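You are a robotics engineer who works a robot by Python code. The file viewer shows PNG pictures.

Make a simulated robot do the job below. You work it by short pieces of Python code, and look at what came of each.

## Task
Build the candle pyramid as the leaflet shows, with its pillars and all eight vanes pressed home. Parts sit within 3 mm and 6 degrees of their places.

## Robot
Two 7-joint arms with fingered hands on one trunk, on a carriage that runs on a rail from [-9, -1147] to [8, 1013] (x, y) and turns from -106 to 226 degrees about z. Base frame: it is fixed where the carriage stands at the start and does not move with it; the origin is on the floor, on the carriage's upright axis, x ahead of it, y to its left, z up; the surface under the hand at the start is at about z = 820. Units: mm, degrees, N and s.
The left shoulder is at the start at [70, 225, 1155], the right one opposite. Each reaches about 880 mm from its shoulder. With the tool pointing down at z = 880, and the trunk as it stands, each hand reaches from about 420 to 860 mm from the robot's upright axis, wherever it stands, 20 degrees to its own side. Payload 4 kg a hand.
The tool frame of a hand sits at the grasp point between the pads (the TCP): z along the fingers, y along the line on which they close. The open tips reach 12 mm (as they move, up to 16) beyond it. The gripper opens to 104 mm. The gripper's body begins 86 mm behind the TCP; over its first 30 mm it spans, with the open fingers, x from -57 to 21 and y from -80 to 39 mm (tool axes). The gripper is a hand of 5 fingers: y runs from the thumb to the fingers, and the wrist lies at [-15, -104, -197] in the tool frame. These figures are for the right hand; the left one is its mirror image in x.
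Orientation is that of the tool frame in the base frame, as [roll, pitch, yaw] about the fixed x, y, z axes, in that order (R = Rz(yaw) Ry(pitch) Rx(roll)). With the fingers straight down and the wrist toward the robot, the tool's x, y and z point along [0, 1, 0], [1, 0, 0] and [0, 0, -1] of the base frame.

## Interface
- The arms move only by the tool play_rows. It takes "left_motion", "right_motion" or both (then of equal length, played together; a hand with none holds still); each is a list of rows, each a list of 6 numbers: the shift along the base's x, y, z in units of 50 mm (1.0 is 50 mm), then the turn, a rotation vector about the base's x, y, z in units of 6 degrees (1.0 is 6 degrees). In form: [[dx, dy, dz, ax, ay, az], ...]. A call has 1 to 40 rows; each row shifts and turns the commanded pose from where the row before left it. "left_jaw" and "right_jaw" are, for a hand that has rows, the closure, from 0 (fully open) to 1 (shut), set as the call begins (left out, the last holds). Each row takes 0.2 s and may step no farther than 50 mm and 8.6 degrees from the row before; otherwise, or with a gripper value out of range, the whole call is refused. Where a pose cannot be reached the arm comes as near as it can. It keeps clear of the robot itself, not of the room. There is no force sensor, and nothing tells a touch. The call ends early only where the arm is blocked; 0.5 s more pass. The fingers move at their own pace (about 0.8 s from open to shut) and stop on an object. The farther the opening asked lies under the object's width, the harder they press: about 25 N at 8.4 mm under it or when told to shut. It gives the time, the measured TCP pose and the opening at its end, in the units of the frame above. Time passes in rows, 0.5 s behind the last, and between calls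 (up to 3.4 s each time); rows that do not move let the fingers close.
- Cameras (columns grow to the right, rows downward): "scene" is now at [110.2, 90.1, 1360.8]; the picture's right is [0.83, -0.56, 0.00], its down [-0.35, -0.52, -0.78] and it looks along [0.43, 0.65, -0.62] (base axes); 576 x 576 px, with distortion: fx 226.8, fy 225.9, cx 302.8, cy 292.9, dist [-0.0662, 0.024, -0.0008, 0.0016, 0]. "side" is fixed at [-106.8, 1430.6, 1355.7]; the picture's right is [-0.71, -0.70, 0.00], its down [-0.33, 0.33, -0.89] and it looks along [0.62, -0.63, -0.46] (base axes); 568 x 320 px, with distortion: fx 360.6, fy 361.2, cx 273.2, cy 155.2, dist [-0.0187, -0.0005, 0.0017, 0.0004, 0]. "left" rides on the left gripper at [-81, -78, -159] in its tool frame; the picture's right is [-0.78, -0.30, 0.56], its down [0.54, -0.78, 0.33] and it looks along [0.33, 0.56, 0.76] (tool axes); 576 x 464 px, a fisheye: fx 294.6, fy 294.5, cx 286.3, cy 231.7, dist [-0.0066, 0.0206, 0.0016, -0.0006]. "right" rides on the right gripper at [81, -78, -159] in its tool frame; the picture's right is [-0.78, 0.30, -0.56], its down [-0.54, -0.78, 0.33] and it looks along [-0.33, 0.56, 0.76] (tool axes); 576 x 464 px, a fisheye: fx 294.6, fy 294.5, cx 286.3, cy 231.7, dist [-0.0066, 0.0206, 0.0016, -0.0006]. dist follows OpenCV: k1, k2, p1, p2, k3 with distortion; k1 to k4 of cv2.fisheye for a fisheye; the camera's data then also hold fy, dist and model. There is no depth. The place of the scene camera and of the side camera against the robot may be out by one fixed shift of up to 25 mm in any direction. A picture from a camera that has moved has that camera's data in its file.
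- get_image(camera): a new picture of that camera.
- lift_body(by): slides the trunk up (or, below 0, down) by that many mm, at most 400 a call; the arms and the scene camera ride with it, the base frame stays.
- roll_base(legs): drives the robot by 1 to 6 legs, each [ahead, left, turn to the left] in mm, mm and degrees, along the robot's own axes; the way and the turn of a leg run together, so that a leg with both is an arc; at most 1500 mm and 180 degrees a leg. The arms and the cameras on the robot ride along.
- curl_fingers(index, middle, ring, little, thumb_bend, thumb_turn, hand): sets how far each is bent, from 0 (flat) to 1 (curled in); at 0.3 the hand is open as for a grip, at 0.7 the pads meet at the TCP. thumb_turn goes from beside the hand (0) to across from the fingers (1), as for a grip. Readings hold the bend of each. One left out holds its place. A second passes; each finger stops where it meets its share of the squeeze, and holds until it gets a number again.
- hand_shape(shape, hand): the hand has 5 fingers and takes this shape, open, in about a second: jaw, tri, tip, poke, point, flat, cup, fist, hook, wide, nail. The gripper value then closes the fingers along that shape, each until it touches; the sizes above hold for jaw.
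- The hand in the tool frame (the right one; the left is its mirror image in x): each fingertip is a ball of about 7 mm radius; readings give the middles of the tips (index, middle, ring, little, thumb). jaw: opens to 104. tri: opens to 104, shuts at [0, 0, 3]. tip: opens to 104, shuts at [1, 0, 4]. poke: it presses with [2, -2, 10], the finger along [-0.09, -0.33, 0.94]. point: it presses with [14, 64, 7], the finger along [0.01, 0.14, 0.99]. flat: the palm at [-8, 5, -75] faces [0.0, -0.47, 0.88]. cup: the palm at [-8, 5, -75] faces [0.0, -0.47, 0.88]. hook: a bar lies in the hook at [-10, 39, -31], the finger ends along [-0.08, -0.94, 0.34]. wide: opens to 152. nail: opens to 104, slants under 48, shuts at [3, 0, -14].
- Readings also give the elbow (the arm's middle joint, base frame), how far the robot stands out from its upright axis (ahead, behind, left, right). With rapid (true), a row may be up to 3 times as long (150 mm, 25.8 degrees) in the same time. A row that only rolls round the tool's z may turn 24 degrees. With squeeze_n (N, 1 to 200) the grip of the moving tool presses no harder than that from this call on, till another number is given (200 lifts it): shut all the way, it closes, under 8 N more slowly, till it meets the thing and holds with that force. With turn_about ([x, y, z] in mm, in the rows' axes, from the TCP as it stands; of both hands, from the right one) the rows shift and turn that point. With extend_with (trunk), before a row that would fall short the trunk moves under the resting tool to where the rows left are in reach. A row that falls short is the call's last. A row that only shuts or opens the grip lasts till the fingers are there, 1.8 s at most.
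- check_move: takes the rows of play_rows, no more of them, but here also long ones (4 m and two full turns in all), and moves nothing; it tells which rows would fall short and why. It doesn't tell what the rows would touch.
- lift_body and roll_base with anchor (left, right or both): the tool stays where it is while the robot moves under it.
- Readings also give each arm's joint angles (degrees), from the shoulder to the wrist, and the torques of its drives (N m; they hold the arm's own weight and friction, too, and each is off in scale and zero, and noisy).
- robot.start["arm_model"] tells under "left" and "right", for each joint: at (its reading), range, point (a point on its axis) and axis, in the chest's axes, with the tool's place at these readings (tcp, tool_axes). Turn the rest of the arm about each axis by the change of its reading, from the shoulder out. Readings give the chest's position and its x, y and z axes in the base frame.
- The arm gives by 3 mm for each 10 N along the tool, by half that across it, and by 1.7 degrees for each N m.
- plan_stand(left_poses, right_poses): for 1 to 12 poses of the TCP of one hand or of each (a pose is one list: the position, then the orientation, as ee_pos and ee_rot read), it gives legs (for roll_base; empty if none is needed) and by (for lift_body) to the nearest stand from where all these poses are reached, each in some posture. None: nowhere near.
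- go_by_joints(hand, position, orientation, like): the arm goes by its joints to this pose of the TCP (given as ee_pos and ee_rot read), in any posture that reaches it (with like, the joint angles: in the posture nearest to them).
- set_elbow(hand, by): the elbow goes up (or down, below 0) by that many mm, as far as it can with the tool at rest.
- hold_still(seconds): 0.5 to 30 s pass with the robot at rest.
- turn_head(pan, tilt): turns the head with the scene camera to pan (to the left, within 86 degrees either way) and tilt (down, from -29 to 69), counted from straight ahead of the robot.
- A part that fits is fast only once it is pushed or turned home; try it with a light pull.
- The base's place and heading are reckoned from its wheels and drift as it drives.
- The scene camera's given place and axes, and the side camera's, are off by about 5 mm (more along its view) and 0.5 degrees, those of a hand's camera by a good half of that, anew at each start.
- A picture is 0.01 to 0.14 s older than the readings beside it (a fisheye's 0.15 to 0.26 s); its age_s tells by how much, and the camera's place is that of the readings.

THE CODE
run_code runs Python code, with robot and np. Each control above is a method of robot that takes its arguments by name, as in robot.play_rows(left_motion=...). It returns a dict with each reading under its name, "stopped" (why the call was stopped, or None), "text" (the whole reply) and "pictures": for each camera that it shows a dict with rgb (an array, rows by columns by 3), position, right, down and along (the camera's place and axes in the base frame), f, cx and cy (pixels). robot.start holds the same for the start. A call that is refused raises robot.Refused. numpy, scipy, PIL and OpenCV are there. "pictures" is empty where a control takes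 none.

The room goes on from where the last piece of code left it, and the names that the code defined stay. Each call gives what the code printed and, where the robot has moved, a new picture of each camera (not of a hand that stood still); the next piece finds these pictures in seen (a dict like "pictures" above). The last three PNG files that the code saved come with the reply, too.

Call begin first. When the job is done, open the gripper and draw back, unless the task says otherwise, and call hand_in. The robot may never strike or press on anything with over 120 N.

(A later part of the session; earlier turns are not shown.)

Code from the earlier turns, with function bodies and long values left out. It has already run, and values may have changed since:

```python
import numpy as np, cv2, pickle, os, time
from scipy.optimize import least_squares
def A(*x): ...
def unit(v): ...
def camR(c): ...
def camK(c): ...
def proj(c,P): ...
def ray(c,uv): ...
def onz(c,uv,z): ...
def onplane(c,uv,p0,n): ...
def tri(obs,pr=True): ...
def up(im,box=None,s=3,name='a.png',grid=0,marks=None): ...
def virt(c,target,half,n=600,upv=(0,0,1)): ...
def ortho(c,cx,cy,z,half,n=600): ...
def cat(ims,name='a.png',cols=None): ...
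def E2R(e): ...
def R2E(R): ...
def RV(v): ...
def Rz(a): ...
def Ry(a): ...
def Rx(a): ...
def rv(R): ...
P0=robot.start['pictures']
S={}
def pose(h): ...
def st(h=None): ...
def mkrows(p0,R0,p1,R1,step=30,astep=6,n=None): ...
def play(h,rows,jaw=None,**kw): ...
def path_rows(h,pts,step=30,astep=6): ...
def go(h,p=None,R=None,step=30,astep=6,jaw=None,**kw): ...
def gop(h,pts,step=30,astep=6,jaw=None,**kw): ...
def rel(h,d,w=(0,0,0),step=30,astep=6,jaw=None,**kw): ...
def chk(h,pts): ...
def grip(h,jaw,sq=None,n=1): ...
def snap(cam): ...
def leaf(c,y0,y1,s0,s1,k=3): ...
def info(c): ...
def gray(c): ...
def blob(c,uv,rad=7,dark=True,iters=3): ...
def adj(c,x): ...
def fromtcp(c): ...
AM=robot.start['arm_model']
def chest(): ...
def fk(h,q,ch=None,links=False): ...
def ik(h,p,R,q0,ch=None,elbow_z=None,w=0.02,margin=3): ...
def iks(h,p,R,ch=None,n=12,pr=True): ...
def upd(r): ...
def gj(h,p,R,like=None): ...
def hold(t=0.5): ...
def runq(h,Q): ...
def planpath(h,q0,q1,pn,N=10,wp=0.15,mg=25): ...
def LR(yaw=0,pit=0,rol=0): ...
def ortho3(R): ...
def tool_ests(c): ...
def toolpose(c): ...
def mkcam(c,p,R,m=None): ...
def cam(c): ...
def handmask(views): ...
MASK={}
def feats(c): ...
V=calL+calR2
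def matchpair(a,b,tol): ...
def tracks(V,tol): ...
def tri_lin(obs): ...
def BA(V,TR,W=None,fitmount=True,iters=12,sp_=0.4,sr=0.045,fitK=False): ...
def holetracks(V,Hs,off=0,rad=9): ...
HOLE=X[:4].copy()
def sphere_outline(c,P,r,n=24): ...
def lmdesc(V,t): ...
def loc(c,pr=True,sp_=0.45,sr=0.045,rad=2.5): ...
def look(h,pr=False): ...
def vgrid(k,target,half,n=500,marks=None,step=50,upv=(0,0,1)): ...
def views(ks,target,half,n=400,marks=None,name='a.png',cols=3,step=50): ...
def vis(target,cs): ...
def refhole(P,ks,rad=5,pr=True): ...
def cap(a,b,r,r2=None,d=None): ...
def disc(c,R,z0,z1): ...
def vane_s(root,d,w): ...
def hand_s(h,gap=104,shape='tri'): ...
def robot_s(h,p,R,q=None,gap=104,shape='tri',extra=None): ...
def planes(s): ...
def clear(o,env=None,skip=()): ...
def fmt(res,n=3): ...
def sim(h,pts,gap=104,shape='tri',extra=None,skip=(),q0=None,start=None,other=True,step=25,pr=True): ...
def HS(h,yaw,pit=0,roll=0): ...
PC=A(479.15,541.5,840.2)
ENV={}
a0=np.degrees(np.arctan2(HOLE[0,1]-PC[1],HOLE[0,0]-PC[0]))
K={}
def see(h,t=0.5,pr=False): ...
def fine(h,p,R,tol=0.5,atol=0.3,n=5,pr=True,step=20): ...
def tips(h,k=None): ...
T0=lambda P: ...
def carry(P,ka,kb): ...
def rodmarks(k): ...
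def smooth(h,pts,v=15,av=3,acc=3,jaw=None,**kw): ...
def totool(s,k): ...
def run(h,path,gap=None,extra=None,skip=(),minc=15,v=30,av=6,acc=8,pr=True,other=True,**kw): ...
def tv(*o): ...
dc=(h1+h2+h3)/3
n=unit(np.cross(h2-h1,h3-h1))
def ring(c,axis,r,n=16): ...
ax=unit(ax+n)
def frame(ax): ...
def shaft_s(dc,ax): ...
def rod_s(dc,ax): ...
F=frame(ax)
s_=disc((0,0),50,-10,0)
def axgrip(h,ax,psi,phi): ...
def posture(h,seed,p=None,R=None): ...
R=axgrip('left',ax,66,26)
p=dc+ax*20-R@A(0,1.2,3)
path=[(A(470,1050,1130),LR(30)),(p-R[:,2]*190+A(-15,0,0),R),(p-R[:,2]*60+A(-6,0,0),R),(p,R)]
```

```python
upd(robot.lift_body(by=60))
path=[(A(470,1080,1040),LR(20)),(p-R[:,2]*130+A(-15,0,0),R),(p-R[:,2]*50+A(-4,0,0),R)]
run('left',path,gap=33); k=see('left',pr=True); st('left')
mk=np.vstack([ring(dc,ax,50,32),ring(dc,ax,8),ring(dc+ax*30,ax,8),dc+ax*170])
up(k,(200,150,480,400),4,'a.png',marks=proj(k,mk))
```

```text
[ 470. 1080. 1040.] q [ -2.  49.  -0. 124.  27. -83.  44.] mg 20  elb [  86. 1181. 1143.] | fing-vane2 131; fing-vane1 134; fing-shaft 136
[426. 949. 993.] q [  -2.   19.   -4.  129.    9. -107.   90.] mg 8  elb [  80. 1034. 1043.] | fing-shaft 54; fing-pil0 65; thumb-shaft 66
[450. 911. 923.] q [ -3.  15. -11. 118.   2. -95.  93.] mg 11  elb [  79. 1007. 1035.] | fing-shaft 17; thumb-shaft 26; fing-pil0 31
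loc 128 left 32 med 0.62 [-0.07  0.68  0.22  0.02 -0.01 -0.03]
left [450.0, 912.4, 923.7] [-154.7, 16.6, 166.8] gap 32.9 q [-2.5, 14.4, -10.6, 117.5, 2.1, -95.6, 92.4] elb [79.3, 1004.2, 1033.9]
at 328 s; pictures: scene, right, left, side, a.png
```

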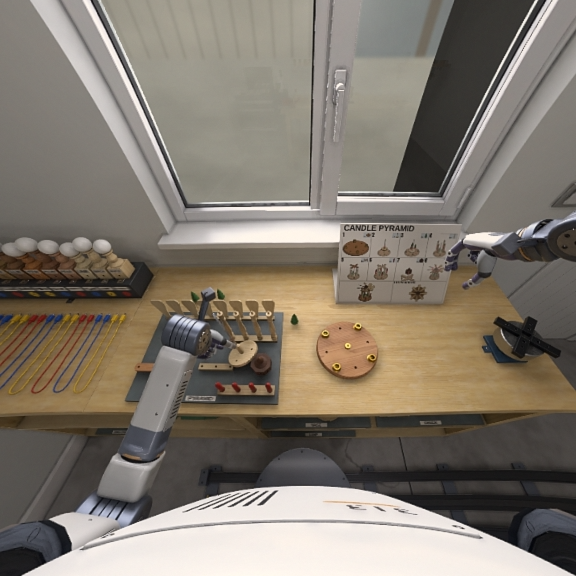

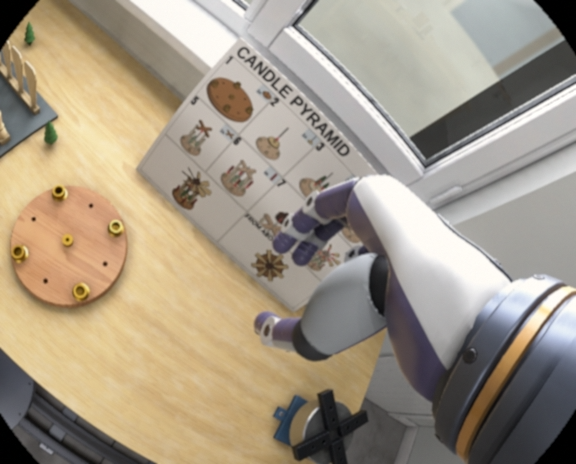

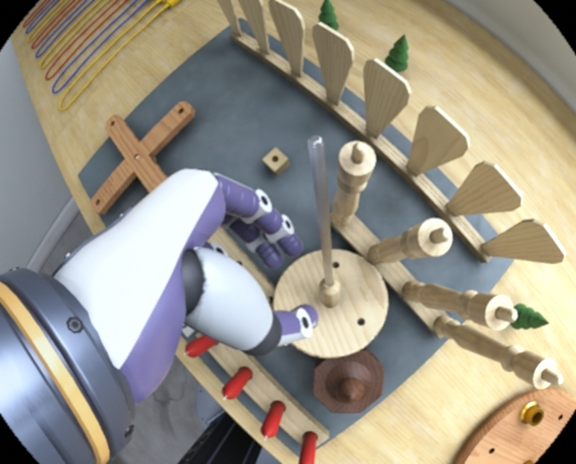

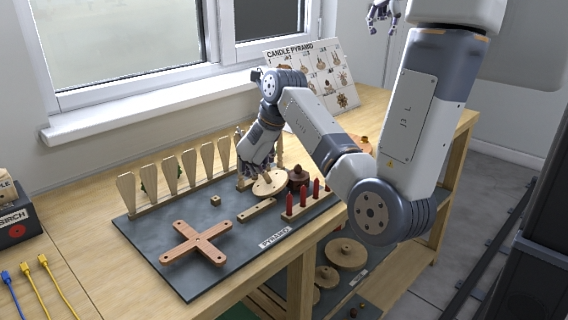

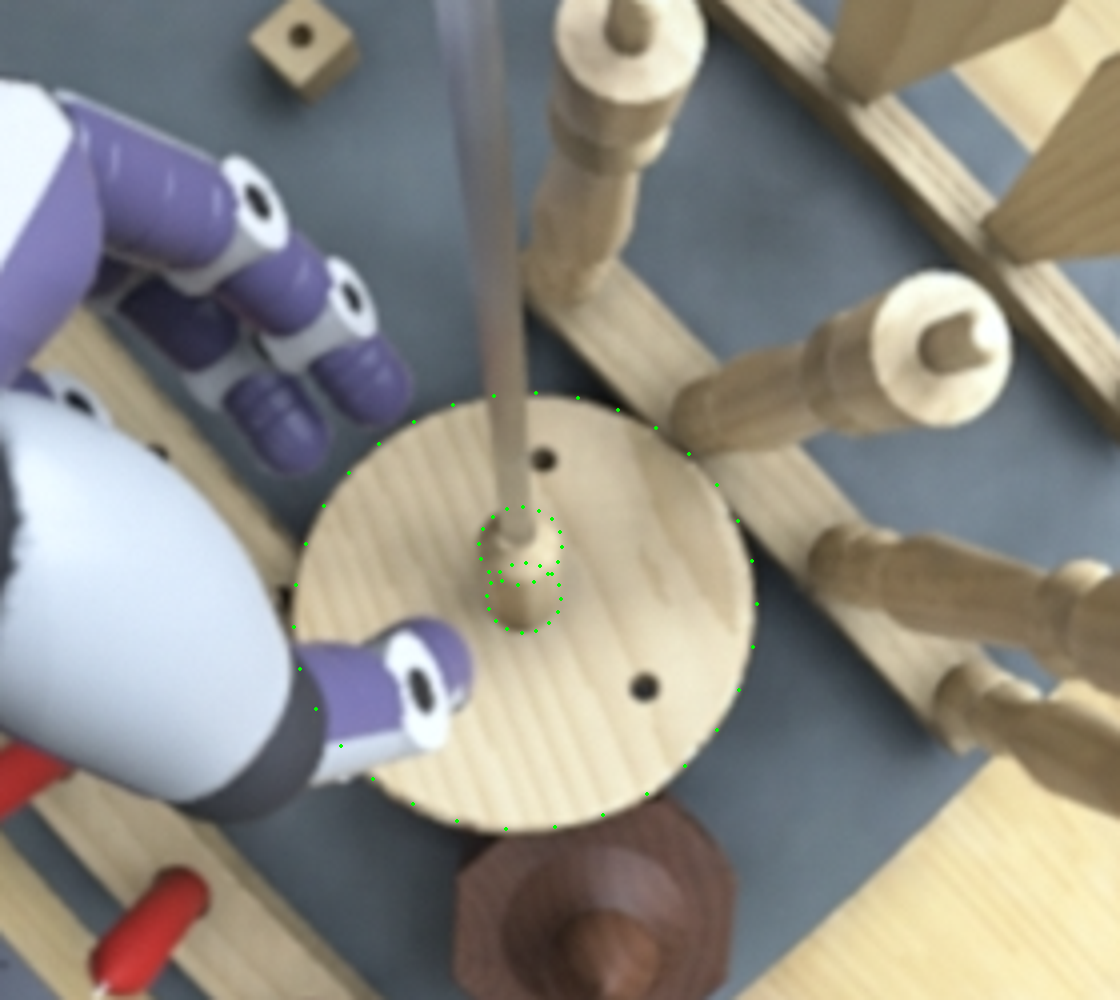

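```python
p=dc+ax*19-R@A(0,1.2,3)
smooth('left',[(p,R)],v=8,acc=3); k=fine('left',p,R); ims=[up(k,(220,200,400,380),3.2,None,marks=proj(k,mk))]
grip('left',0.79,sq=7); grip('left',1.0,sq=7); k0=see('left',1); print(S['left_finger_gap'],S['left_fingertips'])
ims.append(up(k0,(220,200,400,380),3.2,None,marks=proj(k0,mk))); cat(ims)
```

```text
fine left 5 at [461.41 886.96 879.05] err [-0.2  -0.42  0.22] [0.1  0.38 0.14]
6.3 [[-8.7, 8.5, 3.8], [8.9, 12.3, 4.2], [25.2, -4.9, -65.3], [36.8, -5.5, -69.8], [-0.5, -13.0, 2.9]]
at 339 s; pictures: scene, left, side, a.png
```

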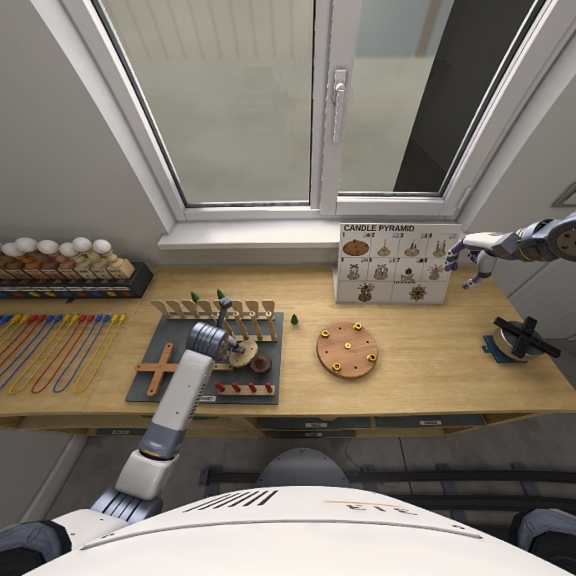

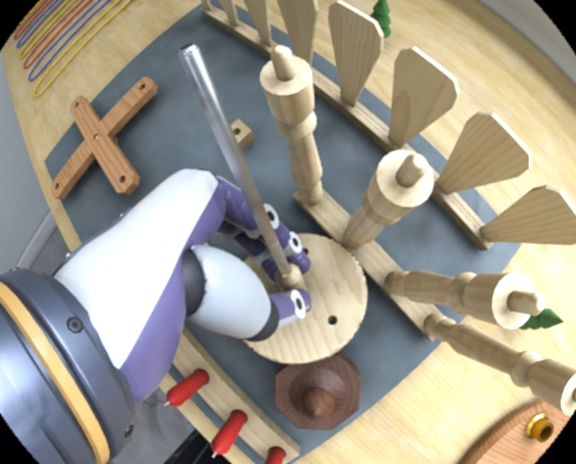

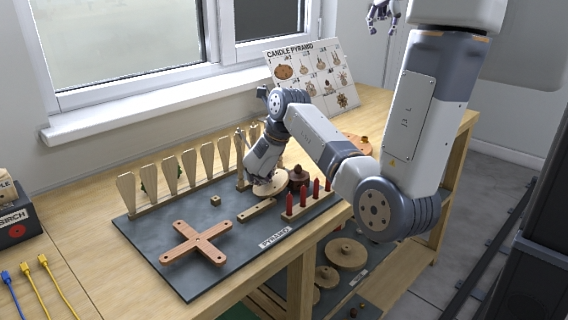

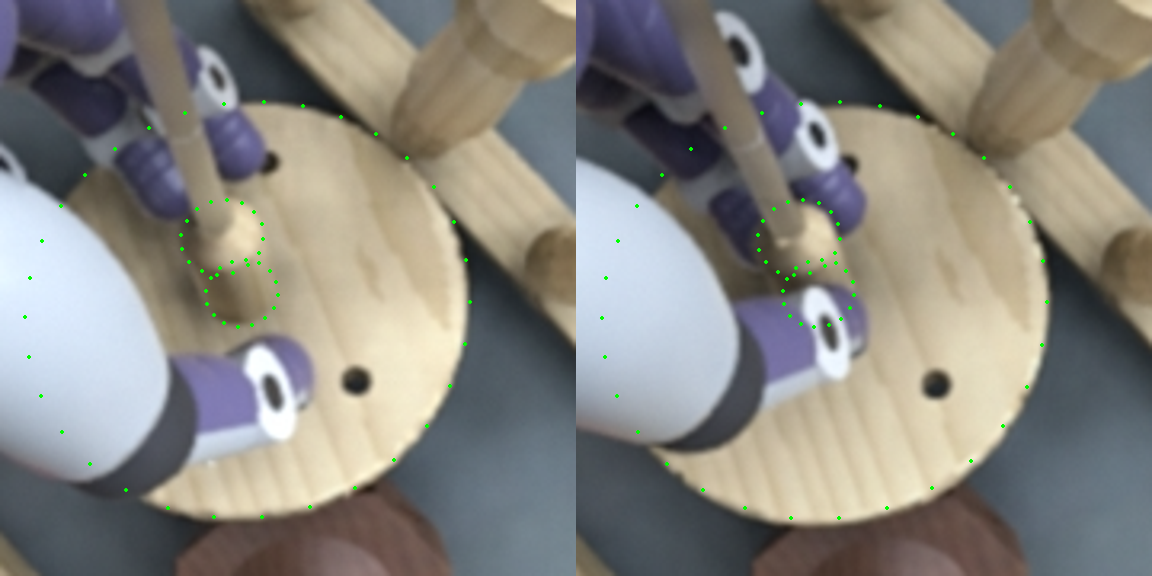

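```python
print(proj(k,dc+ax*170),proj(k0,dc+ax*170))
smooth('left',[(k0['p']+A(-3,0,12),None)],v=3,acc=2); ka=see('left'); print(S['left_finger_gap'],S['left_fingertips'])
kb=see('left',6); print(S['left_finger_gap'],S['left_fingertips'])
cat([up(x,(140,20,400,380),1.6,None,grid=50) for x in(k0,ka,kb)])
```

```text
[209.9   40.45] [209.92  40.02]
6.2 [[-8.7, 8.5, 3.8], [8.1, 12.3, 5.0], [25.2, -4.9, -65.3], [36.8, -5.5, -69.8], [-0.5, -13.0, 2.9]]
6.3 [[-8.7, 8.5, 3.8], [9.5, 10.9, 3.8], [25.1, -3.9, -65.7], [36.8, -5.5, -69.8], [-0.5, -13.0, 2.9]]
at 346 s; pictures: scene, left, side, a.png
```

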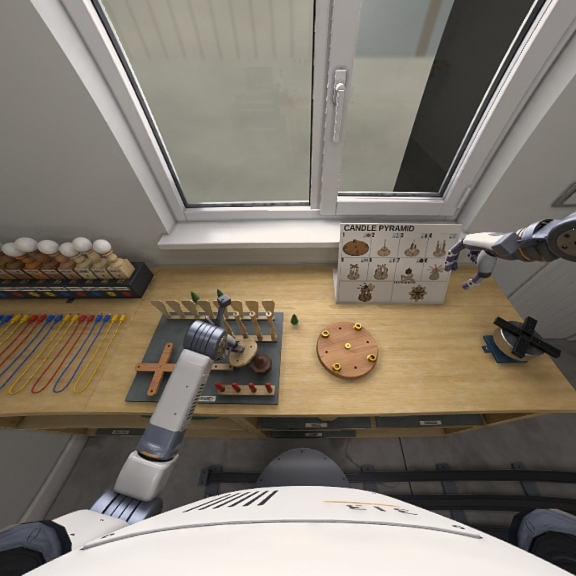

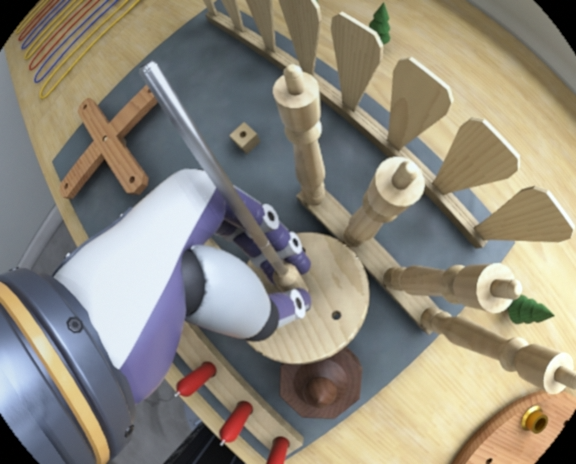

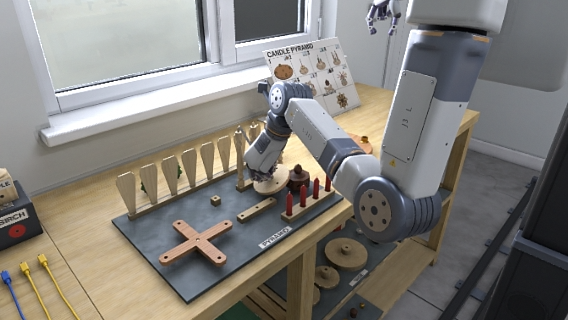

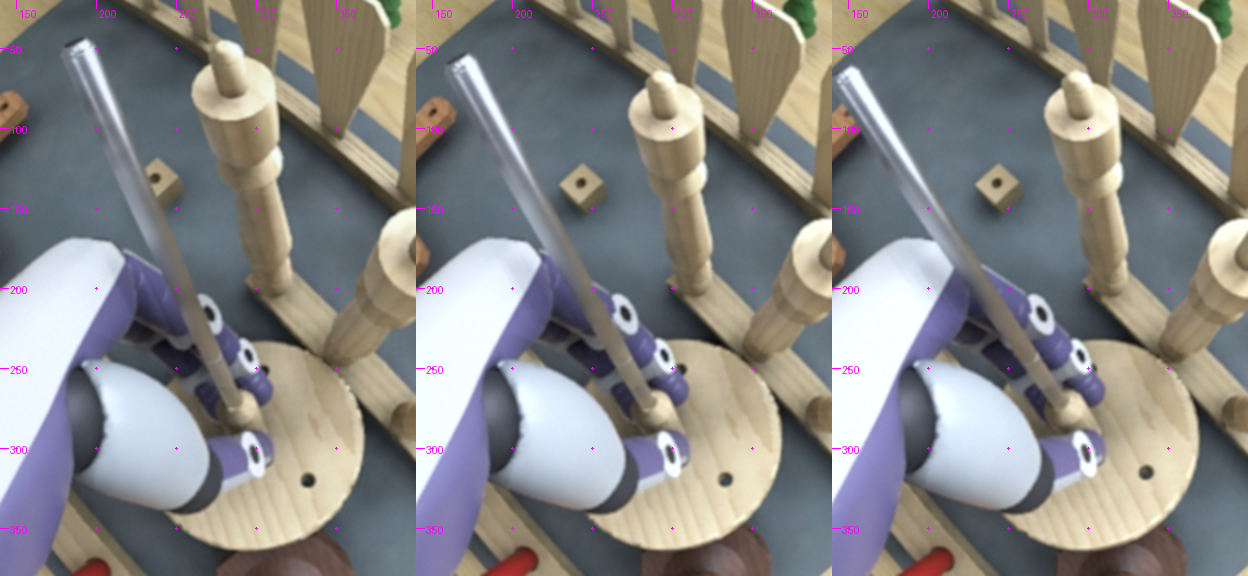

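```python
kk=[]
for t in(8,8,8):
    kk.append(see('left',t)); print(S['left_finger_gap'],S['left_fingertips'])
cat([up(x,(90,40,400,380),1.35,None,grid=50) for x in kk])
```

```text
7.3 [[-8.7, 8.5, 3.8], [8.5, 11.6, 3.7], [25.1, -3.9, -65.7], [36.8, -5.5, -69.8], [0.0, -11.7, 2.7]]
7.4 [[-8.7, 8.5, 3.8], [8.5, 11.6, 3.7], [25.1, -3.9, -65.7], [36.8, -5.5, -69.8], [0.0, -11.7, 2.7]]
7.7 [[-8.7, 8.5, 3.8], [8.5, 11.6, 3.7], [25.1, -3.9, -65.7], [36.8, -5.5, -69.8], [-2.1, -12.6, 2.6]]
at 370 s; pictures: scene, side, a.png
```

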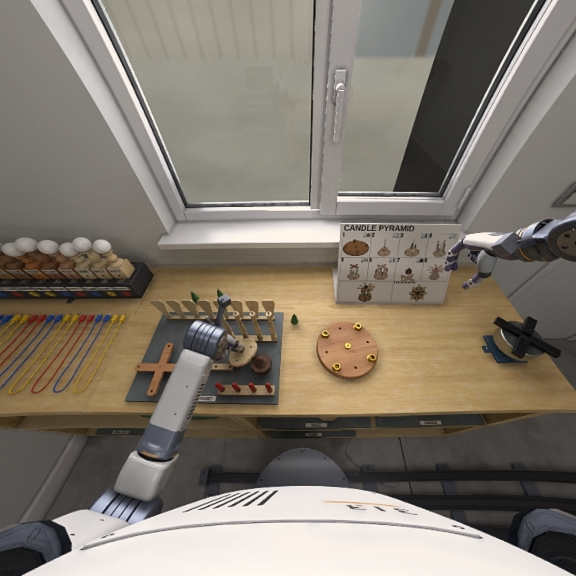

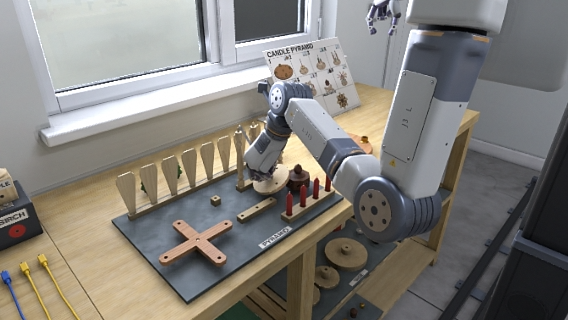

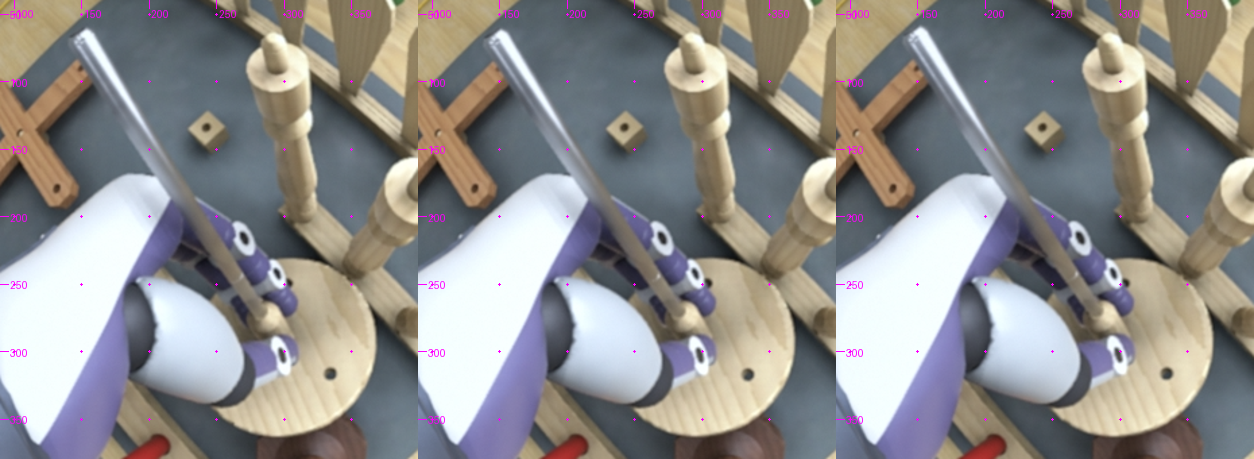

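```python
lib6=r'''
from scipy.ndimage import map_coordinates
def rgbf(k):
    if 'f32' not in k: k['f32']=cv2.GaussianBlur(np.asarray(k['rgb']).astype(np.float32),(0,0),0.6)
    return k['f32']
def edge_search(k,U,N,rad=3.0):
    t=np.arange(-rad-0.5,rad+0.51,0.25); Q=U[:,None]+N[:,None]*t[None,:,None]; im=rgbf(k)
    Tn=np.c_[-N[:,1],N[:,0]]; pr=0
    for o in(-.7,0,.7):
        Qo=Q+o*Tn[:,None]
        pr=pr+np.stack([map_coordinates(im[...,c],[Qo[...,1],Qo[...,0]],order=1,mode='nearest') for c in range(3)],-1)/3
    g=np.linalg.norm(pr[:,4:]-pr[:,:-4],axis=2); tt=t[2:-2]
    sc=g*np.exp(-0.5*(tt/(rad*1.2))**2); j=np.clip(sc.argmax(1),1,len(tt)-2); i=np.arange(len(U))
    a,b,c=g[i,j-1],g[i,j],g[i,j+1]; ok=(b>=a)&(b>=c)&(b>4)
    ww=np.clip(g-0.6*b[:,None],0,None)*(np.abs(tt[None]-tt[j][:,None])<1.6); off=(ww*tt).sum(1)/(ww.sum(1)+1e-9)
    ok&=(U[:,0]>3)&(U[:,0]<im.shape[1]-4)&(U[:,1]>3)&(U[:,1]<im.shape[0]-4)
    return off,ok,b
def frame(ax):
    a=unit(np.cross([0,1,0],ax)) if abs(ax[1])<0.9 else unit(np.cross([0,0,1],ax)); return np.c_[a,np.cross(ax,a),ax]
def rev_pts(k,o,ax,spec):
    """points and tangents of silhouettes ('s',s0,s1,r0,r1,n[,side]) and rims ('c',s,r,n[,'far'|'near'])"""
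    F=frame(ax); P=[];T=[]; v=k['position']-o; vp=v-ax*(v@ax); d=np.linalg.norm(vp); e1=vp/d; e2=np.cross(ax,e1)
    for e in spec:
        if e[0]=='s':
            s=np.linspace(e[1],e[2],e[5]); r=np.linspace(e[3],e[4],e[5]); m=(e[4]-e[3])/(e[2]-e[1])
            ca=np.clip((r+m*(v@ax-s))/d,-.98,.98); sa=np.sqrt(1-ca**2)
            for sg in((1,-1) if len(e)<7 else (e[6],)):
                n=np.outer(ca,e1)+sg*np.outer(sa,e2); P.append(o+np.outer(s,ax)+r[:,None]*n); T.append(ax+m*n)
        else:
            md=e[4] if len(e)>4 else None
            t=np.linspace(0,2*np.pi,e[3],endpoint=False) if md is None else np.linspace(-1.35,1.35,e[3])+(np.pi if md=='far' else 0)
            n=np.outer(np.cos(t),e1)+np.outer(np.sin(t),e2); P.append(o+ax*e[1]+e[2]*n); T.append(np.cross(ax,n))
    return np.vstack(P),np.vstack(T)
def fit_edges(ks,model,x0,sig,rads=(5,3,2,1.5),masks=None,pr=True,pts=None,loss=0.5):
    """model(k,x)->(P,T); pts: list of (k,func(x)->P,uv)"""
    x=A(x0).copy(); x0=A(x0); sig=A(sig)
    for rad in rads:
        data=[]
        for i,k in enumerate(ks):
            P,T=model(k,x); U=proj(k,P); D=proj(k,P+0.05*T)-U; D/=np.linalg.norm(D,axis=1)[:,None]+1e-12; N=np.c_[-D[:,1],D[:,0]]
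            off,ok,b=edge_search(k,U,N,rad)
            if masks is not None and masks[i] is not None: ok&=masks[i](U,P)
            data.append((k,U+N*off[:,None],N,ok,np.clip(b/20,0.3,1)))
        def f(x):
            r=[(((proj(k,model(k,x)[0])-E)*N).sum(1)*w)[ok] for k,E,N,ok,w in data]
            if pts: r+=[2*(proj(k,g(x))-uv) for k,g,uv in pts]
            return np.concatenate(r)
        for it in range(3):
            e=f(x); w=1/np.sqrt(1+(e/max(loss,rad/4))**2)
            s=least_squares(lambda x:np.r_[f(x)*w/0.6,(x-x0)/sig],x,max_nfev=6); x=s.x
    sd=np.sqrt(np.diag(np.linalg.inv(s.jac.T@s.jac)))
    if pr: print('fit',x,'sd',sd,'n',len(e),'med %.2f'%np.median(np.abs(f(x))))
    return x
def x2ax(x,ax0): 
    F=frame(ax0); return unit(ax0+F[:,0]*np.tan(np.radians(x[3]))+F[:,1]*np.tan(np.radians(x[4])))
def fit_rev(ks,o,ax0,spec,sig=(3,3,3,3,3),**kw):
    sp=spec if isinstance(spec,dict) else None
    m=lambda k,x:rev_pts(k,x[:3],x2ax(x,ax0),sp[k['cam']] if sp else spec)
    x=fit_edges(ks,m,np.r_[o,0,0],sig,**kw); return x[:3],x2ax(x,ax0)
def spheremask(k,sph,margin=1.0):
    """points hidden behind spheres (n,4) are dropped"""
    def f(U,P):
        v=P-k['position']; L=np.linalg.norm(v,axis=1); v=v/L[:,None]; c=sph[:,:3]-k['position']; t=v@c.T
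        d=np.sqrt(np.maximum((c**2).sum(1)[None]-t**2,0))
        return ~((d<sph[:,3]+margin)&(t<L[:,None]-1)&(t>0)).any(1)
    return f
def handsph(h,k=None,gap=None):
    k=k or K[h]; shp=S[h+'_shape'] if S[h+'_shape'] in('tri','tip','nail') else 'jaw'
    o=robot_s(h,k['p'],k['R'],None,S[h+'_finger_gap'] if gap is None else gap,shp); return np.vstack([o[n] for n in('fing','thumb','palm','wrist')])
def tilt(ax): return np.degrees(np.arctan2(ax[:2],ax[2]))
def align(a,b):
    c=np.cross(a,b); s=np.linalg.norm(c); return RV(c/(s+1e-12)*np.degrees(np.arctan2(s,a@b)))
'''
open('lib6.py','w').write(lib6); exec(lib6)
k=kk[-1]
o0=carry(dc,k0,k); 
def f(x):
    a=x2ax(x,ax); return np.r_[proj(k,x[:3]+a*170)-(151,66),proj(k,x[:3]+a*30)-(287,275),(x[:3]+a*19-(o0+ax*19))*2]
x=least_squares(f,np.r_[o0,0,0]).x; print(x)
SP_SH=[('c',0,50,60),('s',45,166,3,3,25),('c',170,3,6,'far')]
o1,a1=fit_rev([k],x[:3],x2ax(x,ax),SP_SH,masks=[spheremask(k,handsph('left',k,12))])
print('in tool',k['R'].T@(o1-k['p']),k['R'].T@a1)
up(k,(120,40,400,380),3,'a.png',marks=proj(k,rev_pts(k,o1,a1,SP_SH)[0]))
```

```text
[455.26 877.71 871.34  -5.7    2.92]
fit [454.09 877.35 871.41   0.31   0.65] sd [0.13 0.26 0.79 0.16 0.9 ] n 36 med 0.10
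in tool [ 7.46 -0.44 20.66] [-0.34  0.02 -0.94]
at 370 s; pictures: a.png
```

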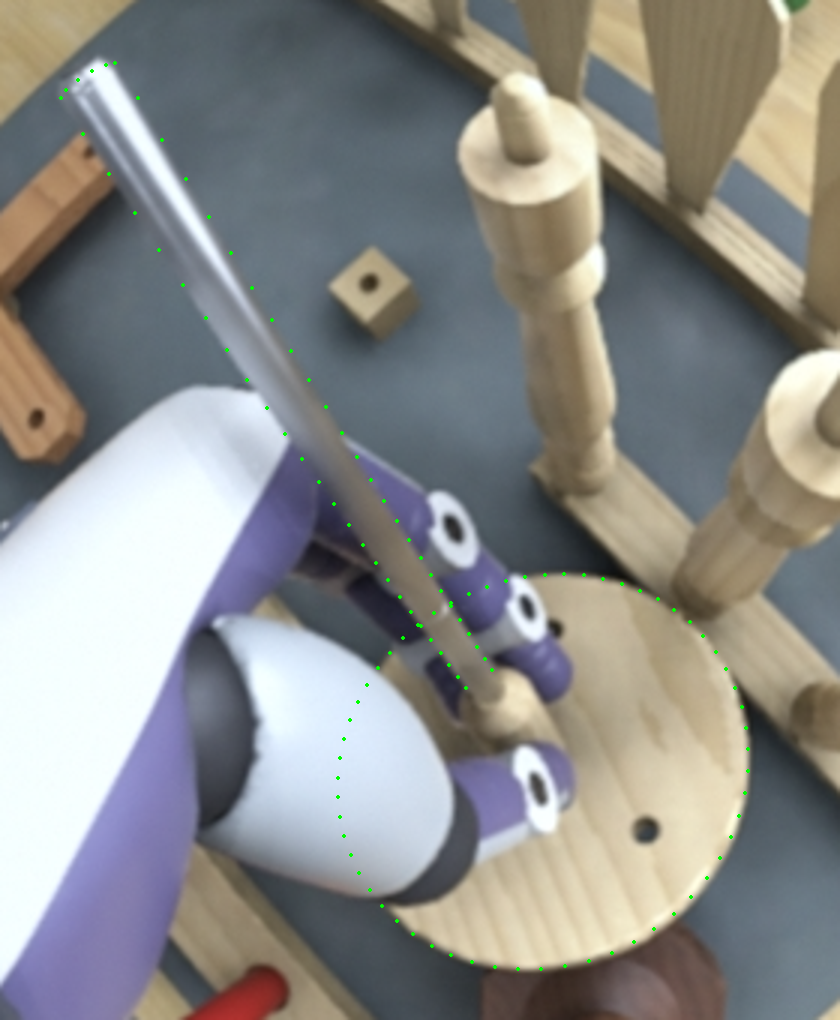

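```python
SP_SH=[('c',0,50,60),('s',45,166,2.5,2.5,25)]
o1,a1=fit_rev([k],o1,a1,SP_SH,masks=[spheremask(k,handsph('left',k,12))])
OT=k['R'].T@(o1-k['p']); AT=k['R'].T@a1; print(OT,AT)
held=totool(shaft_s(o1,a1),k); ENV.pop('shaft',None)
def upright(o,psi,OT,AT):
    """tool pose that stands the held axis upright with its origin at o; psi = heading of tool y"""
    y=A(0,1,0); yt=unit(y-AT*(y@AT)); yw=A(np.cos(np.radians(psi)),np.sin(np.radians(psi)),0); z=A(0,0,1)
    R=np.c_[z,yw,np.cross(z,yw)]@np.c_[AT,yt,np.cross(AT,yt)].T
    return A(o)-R@OT,R
path=[(k['p']+A(-14,6,30),None),(k['p']+A(-28,5,72),None),upright((425,850,945),40,OT,AT),upright((425,740,945),5,OT,AT),upright((465,610,920),-20,OT,AT),upright((479,541.5,905),-25,OT,AT)]
sim('left',path,gap=12,extra=held,step=8); chk('left',path)
```

```text
fit [453.93 876.9  870.37  -0.39  -1.21] sd [0.12 0.26 0.95 0.18 0.85] n 31 med 0.20
[ 7.81 -0.44 21.75] [-0.34 -0.   -0.94]
[444. 892. 921.] q [ -3.  13. -13. 118.  -1. -95.  94.] mg 20  elb [  74.  995. 1032.] | held-pil1 6; held-hub 15; held-pil2 18
[430. 891. 963.] q [  -3.   13.  -13.  126.   -0. -104.   94.] mg 11  elb [  78.  996. 1032.] | held-pil1 19; held-pil2 32; held-hub 32
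[425. 850. 968.] q [ -5.  23. -32. 130. -16. -87.  83.] mg 14  elb [  65. 1047. 1048.] | held-pil2 31; held-pil1 31; held-hub 38
[426. 740. 968.] q [  6.  24. -43. 125.   2. -76.  63.] mg 14  elb [ 124. 1052. 1053.] | held-hub 21; held-pil3 28; held-pil2 29
[466. 610. 943.] q [ 23.  12. -54. 101.  17. -64.  45.] mg 20  elb [ 217.  980. 1061.] | fing-pil3 34; held-pil3 40; palm-pil3 42
[480. 541. 928.] q [ 28.   3. -57.  87.  19. -60.  41.] mg 26  elb [ 244.  924. 1069.] | held-plate 35; held-cups 43; held-table 55
every row is in reach
left fingertips at the last pose, as now bent (base frame): [[484.0, 529.0, 927.0], [493.0, 542.0, 922.0], [495.0, 585.0, 982.0], [499.0, 597.0, 981.0], [468.0, 545.0, 926.0]]
at 370 s; pictures: scene, side
```

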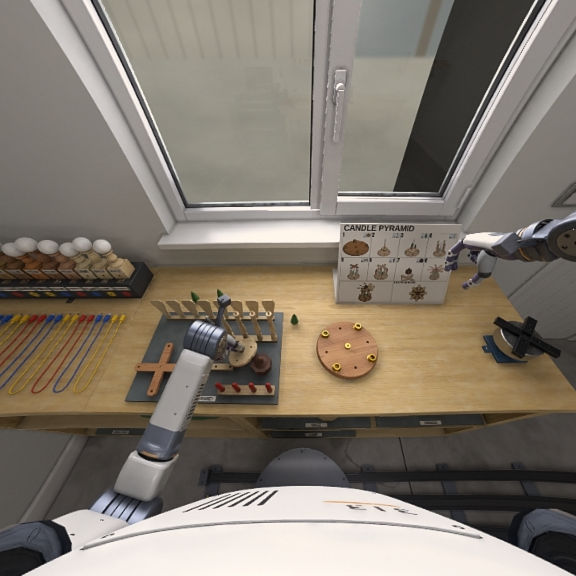

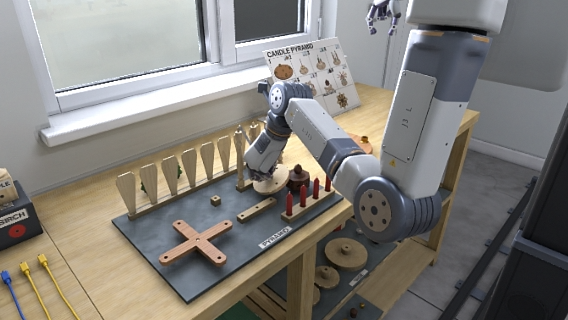

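```python
lib7=r'''
def campose(h,cpos,target,uv,roll):
    """tool pose that puts the camera at cpos with target at pixel uv"""
    k0=mkcam(dict(P0[h],cam=h),np.zeros(3),np.eye(3)); rt=ray(k0,A(uv)); d=unit(A(target)-A(cpos))
    up_t=A(0,0,-1)-rt*(-rt[2]); up_t=unit(up_t); up_w=unit(A(0,0,1)-d*d[2])
    R=RV(d*roll)@np.c_[d,up_w,np.cross(d,up_w)]@np.c_[rt,up_t,np.cross(rt,up_t)].T
    return A(cpos)-R@k0['position'],R
def findview(h,cposs,target,other=None,uvs=None,rolls=range(-90,91,15),gap=None,n=6,q0=None,minc=25):
    q0=A(S[h+'_joint angles']) if q0 is None else q0; rg=np.array(AM[h]['range']); out=[]
    gap=S[h+'_finger_gap'] if gap is None else gap; shp=S[h+'_shape'] if S[h+'_shape'] in('tri','tip','nail') else 'jaw'
    uvs=uvs or [(110,230),(170,130),(150,340),(260,90),(200,230)]
    for cp in cposs:
        for uv in uvs:
            if h=='left': uv=(573-uv[0],uv[1])
            for roll in rolls:
                p,R=campose(h,cp,target,uv,roll)
                o=robot_s(h,p,R,None,gap,shp); c=clear(o)[0][0]
                if c<minc: continue
                q,e,a,L=ik(h,p,R,q0)
                if e+a>0.5: continue
                mg=np.minimum(q-rg[:,0],rg[:,1]-q).min(); o=robot_s(h,p,R,q,gap,shp); res=clear(o)
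                if other: res=sorted(res+[(d,k,'other.'+e) for d,k,e in clear(o,other)])
                if res[0][0]<minc: continue
                sc=min(mg,25)+min(res[0][0],60)/4-np.abs(q-q0).mean()/3+min(abs(q[5]),30)/3
                out.append((sc,p,R,q,mg,res,cp,uv,roll,L[3]))
    out.sort(key=lambda o:-o[0])
    for i,o in enumerate(out[:n]): print(i,'%.0f'%o[0],'cam',o[6],o[7],o[8],'tcp',np.round(o[1]),'q',np.round(o[3]),'elb',np.round(o[9]),fmt(o[5],2))
    return out
'''
open('lib7.py','w').write(lib7); exec(lib7)
pL,RL=upright((479,541.5,880),-25,OT,AT); qL=ik('left',pL,RL,[28,3,-57,87,19,-60,41])[0]
OL=robot_s('left',pL,RL,qL,12,'tri',held)
st('right')
t0=time.time()
for z in(940,990):
    vw=findview('right',[A(480,310,z),A(360,340,z),A(300,400,z)],A(479,541,880),OL,n=4); print(time.time()-t0)
```

```text
right [501.0, 330.1, 1160.1] [-179.9, -0.2, 100.0] gap 42.2 q [28.8, 80.3, -24.9, 118.8, 69.7, -63.8, 25.5] elb [121.8, 139.7, 1316.7]
0 36 cam [360. 340. 940.] (170, 130) -60 tcp [532. 429. 955.] q [ 11.  60. -47.  88.   1.  34.  -3.] elb [ 127.  185. 1190.] fing-other.fing 60; fing-other.palm 71
1 36 cam [360. 340. 940.] (170, 130) -45 tcp [538. 418. 927.] q [ 35.  63. -81.  82.  28.  38.  -6.] elb [ 179.  179. 1227.] fing-other.fing 71; fing-other.held 77
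2 36 cam [360. 340. 940.] (110, 230) -30 tcp [534. 427. 933.] q [ 27.  54. -70.  65.  23.  61.  26.] elb [ 181.  211. 1175.] thumb-plate 72; fing-other.fing 73
3 36 cam [360. 340. 940.] (110, 230) -45 tcp [526. 439. 959.] q [ 17.  53. -51.  71.   6.  59.  22.] elb [ 153.  211. 1162.] fing-other.fing 62; fing-other.palm 71
1.9381942749023438
0 40 cam [300. 400. 990.] (260, 90) -60 tcp [490. 402. 948.] q [  3.  65. -44. 117.  -7. -28.  -3.] elb [ 101.  172. 1209.] fing-other.fing 68; fing-other.held 70
1 39 cam [300. 400. 990.] (260, 90) -45 tcp [481. 391. 920.] q [  3.  65. -43. 113.   6. -24.  -0.] elb [ 100.  171. 1210.] fing-plate 71; fing-other.held 72
2 38 cam [300. 400. 990.] (150, 340) 75 tcp [485. 455. 966.] q [  7.  59. -54.  88.  41.  48.  21.] elb [ 111.  190. 1178.] fing-other.fing 63; fing-other.palm 64
3 38 cam [300. 400. 990.] (150, 340) 90 tcp [485. 440. 947.] q [ 26.  61. -86.  86.  67.  60.  18.] elb [ 157.  186. 1201.] thumb-other.held 60; thumb-cups 66
3.4129247665405273
at 370 s; pictures: none, as the robot has not moved
```

```python
vw=findview('right',[A(x,y,z) for x,y in((360,340),(400,330),(320,380),(450,330)) for z in(890,905,920)],A(479,541,865),OL,n=8,minc=20)
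```

```text
0 36 cam [360. 340. 920.] (170, 130) -45 tcp [538. 418. 910.] q [ 29.  60. -74.  78.  23.  40.  -4.] elb [ 174.  189. 1205.] thumb-table 65; fing-cups 67
1 36 cam [320. 380. 920.] (110, 230) -45 tcp [505. 435. 941.] q [  2.  52. -40.  80.  17.  49.   6.] elb [  99.  213. 1146.] fing-other.fing 60; cam-table 68
2 35 cam [360. 340. 920.] (170, 130) -60 tcp [532. 429. 938.] q [  9.  56. -42.  84.  -4.  37.  -1.] elb [ 122.  198. 1169.] fing-other.fing 58; cam-table 71
3 35 cam [360. 340. 905.] (170, 130) -45 tcp [538. 418. 905.] q [ 21.  56. -61.  74.  14.  44.   1.] elb [ 158.  201. 1177.] cam-table 58; thumb-table 59
4 35 cam [320. 380. 920.] (110, 230) -30 tcp [510. 422. 915.] q [  3.  50. -42.  75.  22.  49.  17.] elb [ 104.  222. 1137.] thumb-plate 54; wrist-table 55
5 34 cam [360. 340. 920.] (110, 230) -45 tcp [526. 438. 942.] q [ 18.  51. -53.  66.   7.  63.  20.] elb [ 161.  221. 1152.] fing-other.fing 58; cam-table 68
6 34 cam [360. 340. 920.] (110, 230) -30 tcp [534. 427. 917.] q [ 27.  50. -72.  59.  24.  65.  25.] elb [ 189.  223. 1163.] wrist-table 55; thumb-plate 57
7 34 cam [320. 380. 920.] (170, 130) -45 tcp [511. 413. 909.] q [-11.  43. -15.  91. -29.  25.  27.] elb [  45.  247. 1112.] fing-other.held 63; thumb-table 64
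at 370 s; pictures: none, as the robot has not moved
```

```python
o=vw[3]; pv,Rv=o[1],o[2]
run('right',[(A(520,380,1020),None),(pv+A(0,-20,70),Rv),(pv,Rv)]); st('right'); kr=see('right',pr=True)
```

```text
[ 520.  380. 1020.] q [ 22.  64. -35. 114.  46. -58.  32.] mg 25  elb [ 151.  172. 1225.] | fing-leaflet 174; fing-cups 177; thumb-cups 181
[538. 398. 975.] q [ 22.  66. -60.  85.  16.  40.   5.] mg 30  elb [ 145.  169. 1227.] | cam-table 128; thumb-table 129; fing-cups 133
[538. 418. 905.] q [ 21.  56. -62.  74.  14.  44.   1.] mg 62  elb [ 159.  201. 1178.] | cam-table 58; thumb-table 59; fing-cups 64
right [536.2, 419.5, 905.2] [134.7, 33.8, 143.7] gap 42.2 q [19.4, 55.9, -59.2, 74.2, 12.0, 43.1, 2.6] elb [152.4, 202.0, 1175.5]
loc 141 right 64 med 0.84 [ 0.09 -0.14 -0.03 -0.   -0.01 -0.01]
at 377 s; pictures: scene, right, side
```

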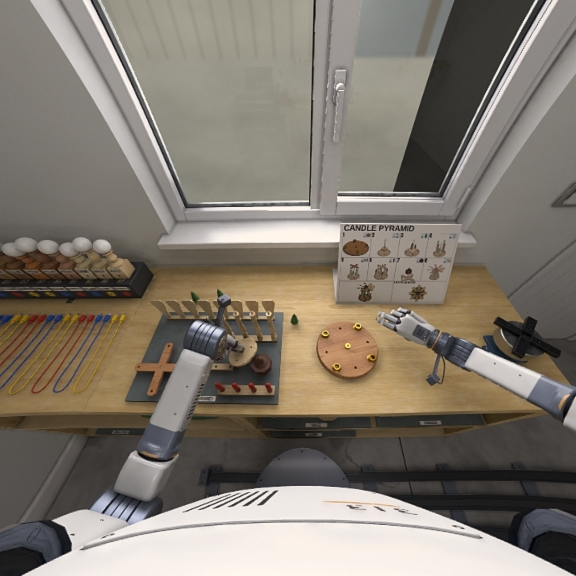

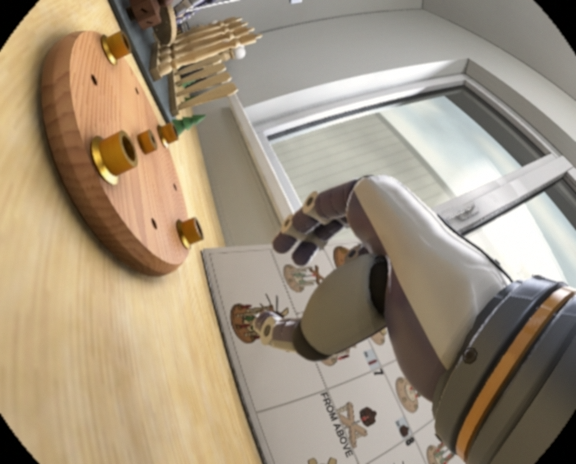

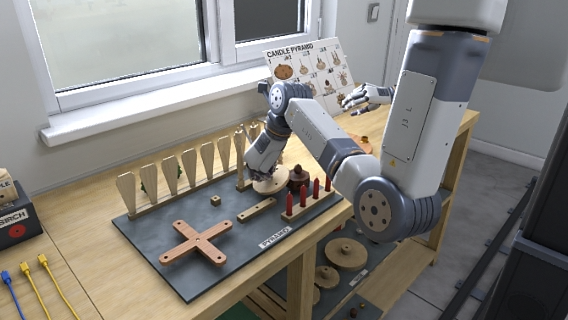

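```python
k=see('left'); o1,a1=fit_rev([k],carry(o1,kk[-1],k),a1,SP_SH,masks=[spheremask(k,handsph('left',k,12))]); print(k['R'].T@(o1-k['p']),k['R'].T@a1)
path=[(k['p']+A(-14,6,30),None),(k['p']+A(-28,5,72),None),upright((425,850,945),40,OT,AT),upright((425,740,945),5,OT,AT),upright((465,610,920),-20,OT,AT),upright((479,541.5,905),-25,OT,AT)]
run('left',path[:2],gap=12,extra=held,minc=4,v=8,acc=3,pr=False)
def shaft_in_hand():
    k=see('left'); o,a=fit_rev([k],k['p']+k['R']@OT,k['R']@AT,SP_SH,masks=[spheremask(k,handsph('left',k,12))]); print('in tool',k['R'].T@(o-k['p']),k['R'].T@a,S['left_finger_gap']); return k,o,a
k,o,a=shaft_in_hand()
assert np.linalg.norm(k['R'].T@(o-k['p'])-OT)<4
run('left',path[2:],gap=12,extra=held,minc=15,v=15,av=3,acc=3,pr=False)
k,o,a=shaft_in_hand(); print(o,tilt(a))
kr=see('right',0,True)
v=virt(kr,A(479,541,890),70,700); up(v,None,1,'a.png',grid=50,marks=proj(v,np.vstack([ring(o,a,50),o-a*28,A(479.15,541.5,849.5),HOLE])))
```

```text
fit [454.31 876.96 869.4   -0.92  -2.09] sd [0.14 0.23 0.91 0.14 1.03] n 28 med 0.15
[ 7.72  0.24 22.67] [-0.34 -0.04 -0.94]
fit [427.89 881.48 943.96  -0.38  -1.22] sd [0.15 0.32 1.32 0.25 1.3 ] n 28 med 0.24
in tool [ 6.81 -0.78 22.42] [-0.34 -0.03 -0.94] 6.8
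fit [480.52 539.23 904.01   3.76  -0.26] sd [0.25 0.21 0.91 0.78 0.19] n 33 med 0.14
in tool [ 7.91  0.64 21.96] [-0.32  0.06 -0.95] 6.5
[480.52 539.23 904.01] [ 3.69 -0.36]
loc 145 right 69 med 0.82 [ 0.04 -0.08  0.13 -0.   -0.01  0.  ]
at 390 s; pictures: scene, left, side, a.png
```

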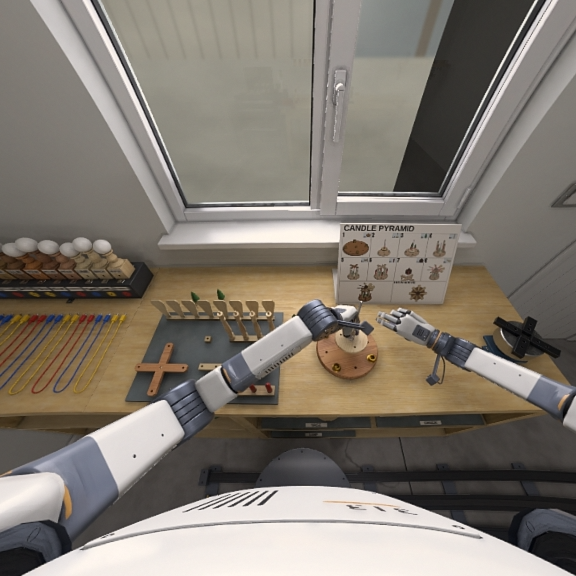

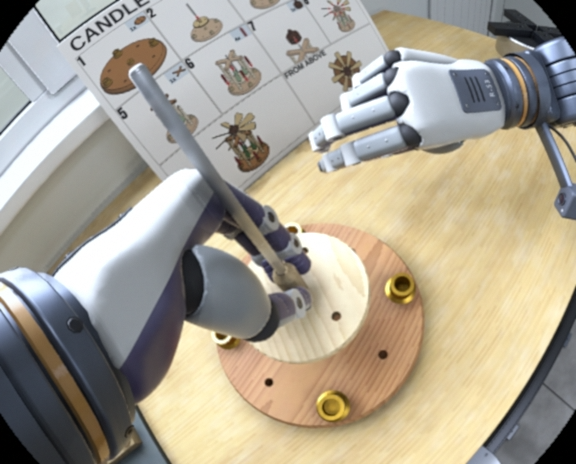

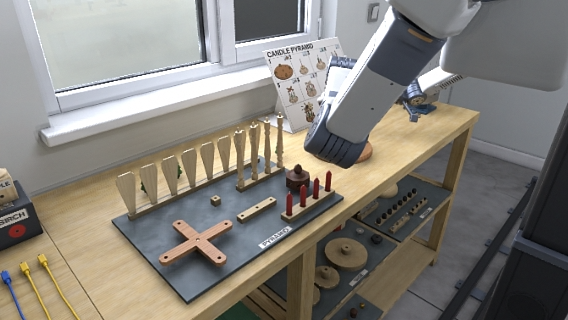

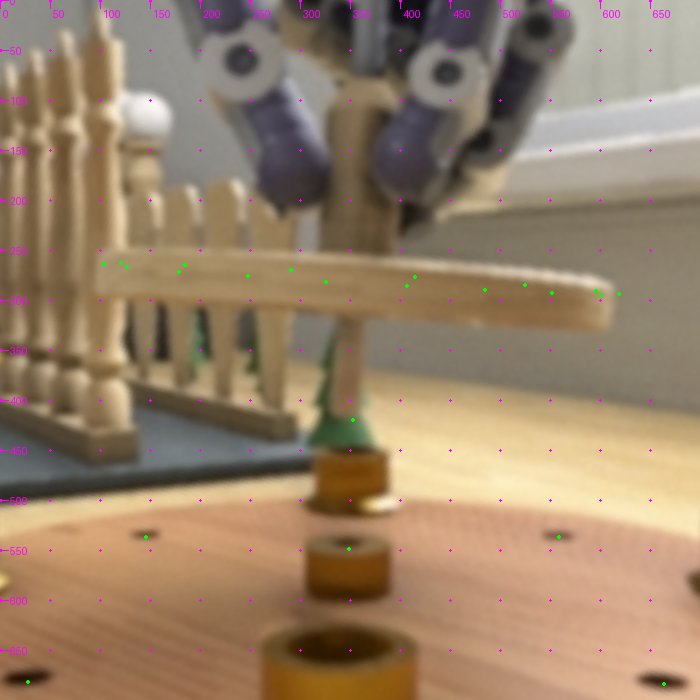

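```python
Z=A(0,0,1)
KP=[cam(c) for c in V if c['id'] in(27,28,29,30,31,32,33,34,35,36,37,38)]
def hmask(k): 
    return lambda U,P: MASK[k['cam']][np.clip(U[:,1].astype(int),0,463),np.clip(U[:,0].astype(int),0,575)]>0
MK=[hmask(k) for k in KP]
# bearing: x,y,ztop,r
xb=fit_edges(KP,lambda k,x:rev_pts(k,x[:3],Z,[('c',0,x[3],10,'far'),('c',840.2-x[2],x[3],10,'near')]),[479.15,541.5,850.2,8],[1,1,2,1],rads=(2,1.5,1.5),masks=MK)
CUP=[]
for i in range(4):
    a_=np.radians(a0+45+90*i); c0=A(PC[0]+86*np.cos(a_),PC[1]+86*np.sin(a_),855)
    CUP.append(c0)
mk=np.vstack([ring(c,Z,10) for c in CUP]+[ring(c-A(0,0,14.8),Z,12.5) for c in CUP]+[ring(xb[:3],Z,xb[3])])
views([KP[i] for i in(2,4,6,9)]+[kr],CUP[1]-A(0,0,8),25,400,marks=mk)
```

```text
fit [479.22 541.56 850.49   8.84] sd [0.11 0.08 0.4  0.08] n 146 med 0.15
at 390 s; pictures: a.png
```

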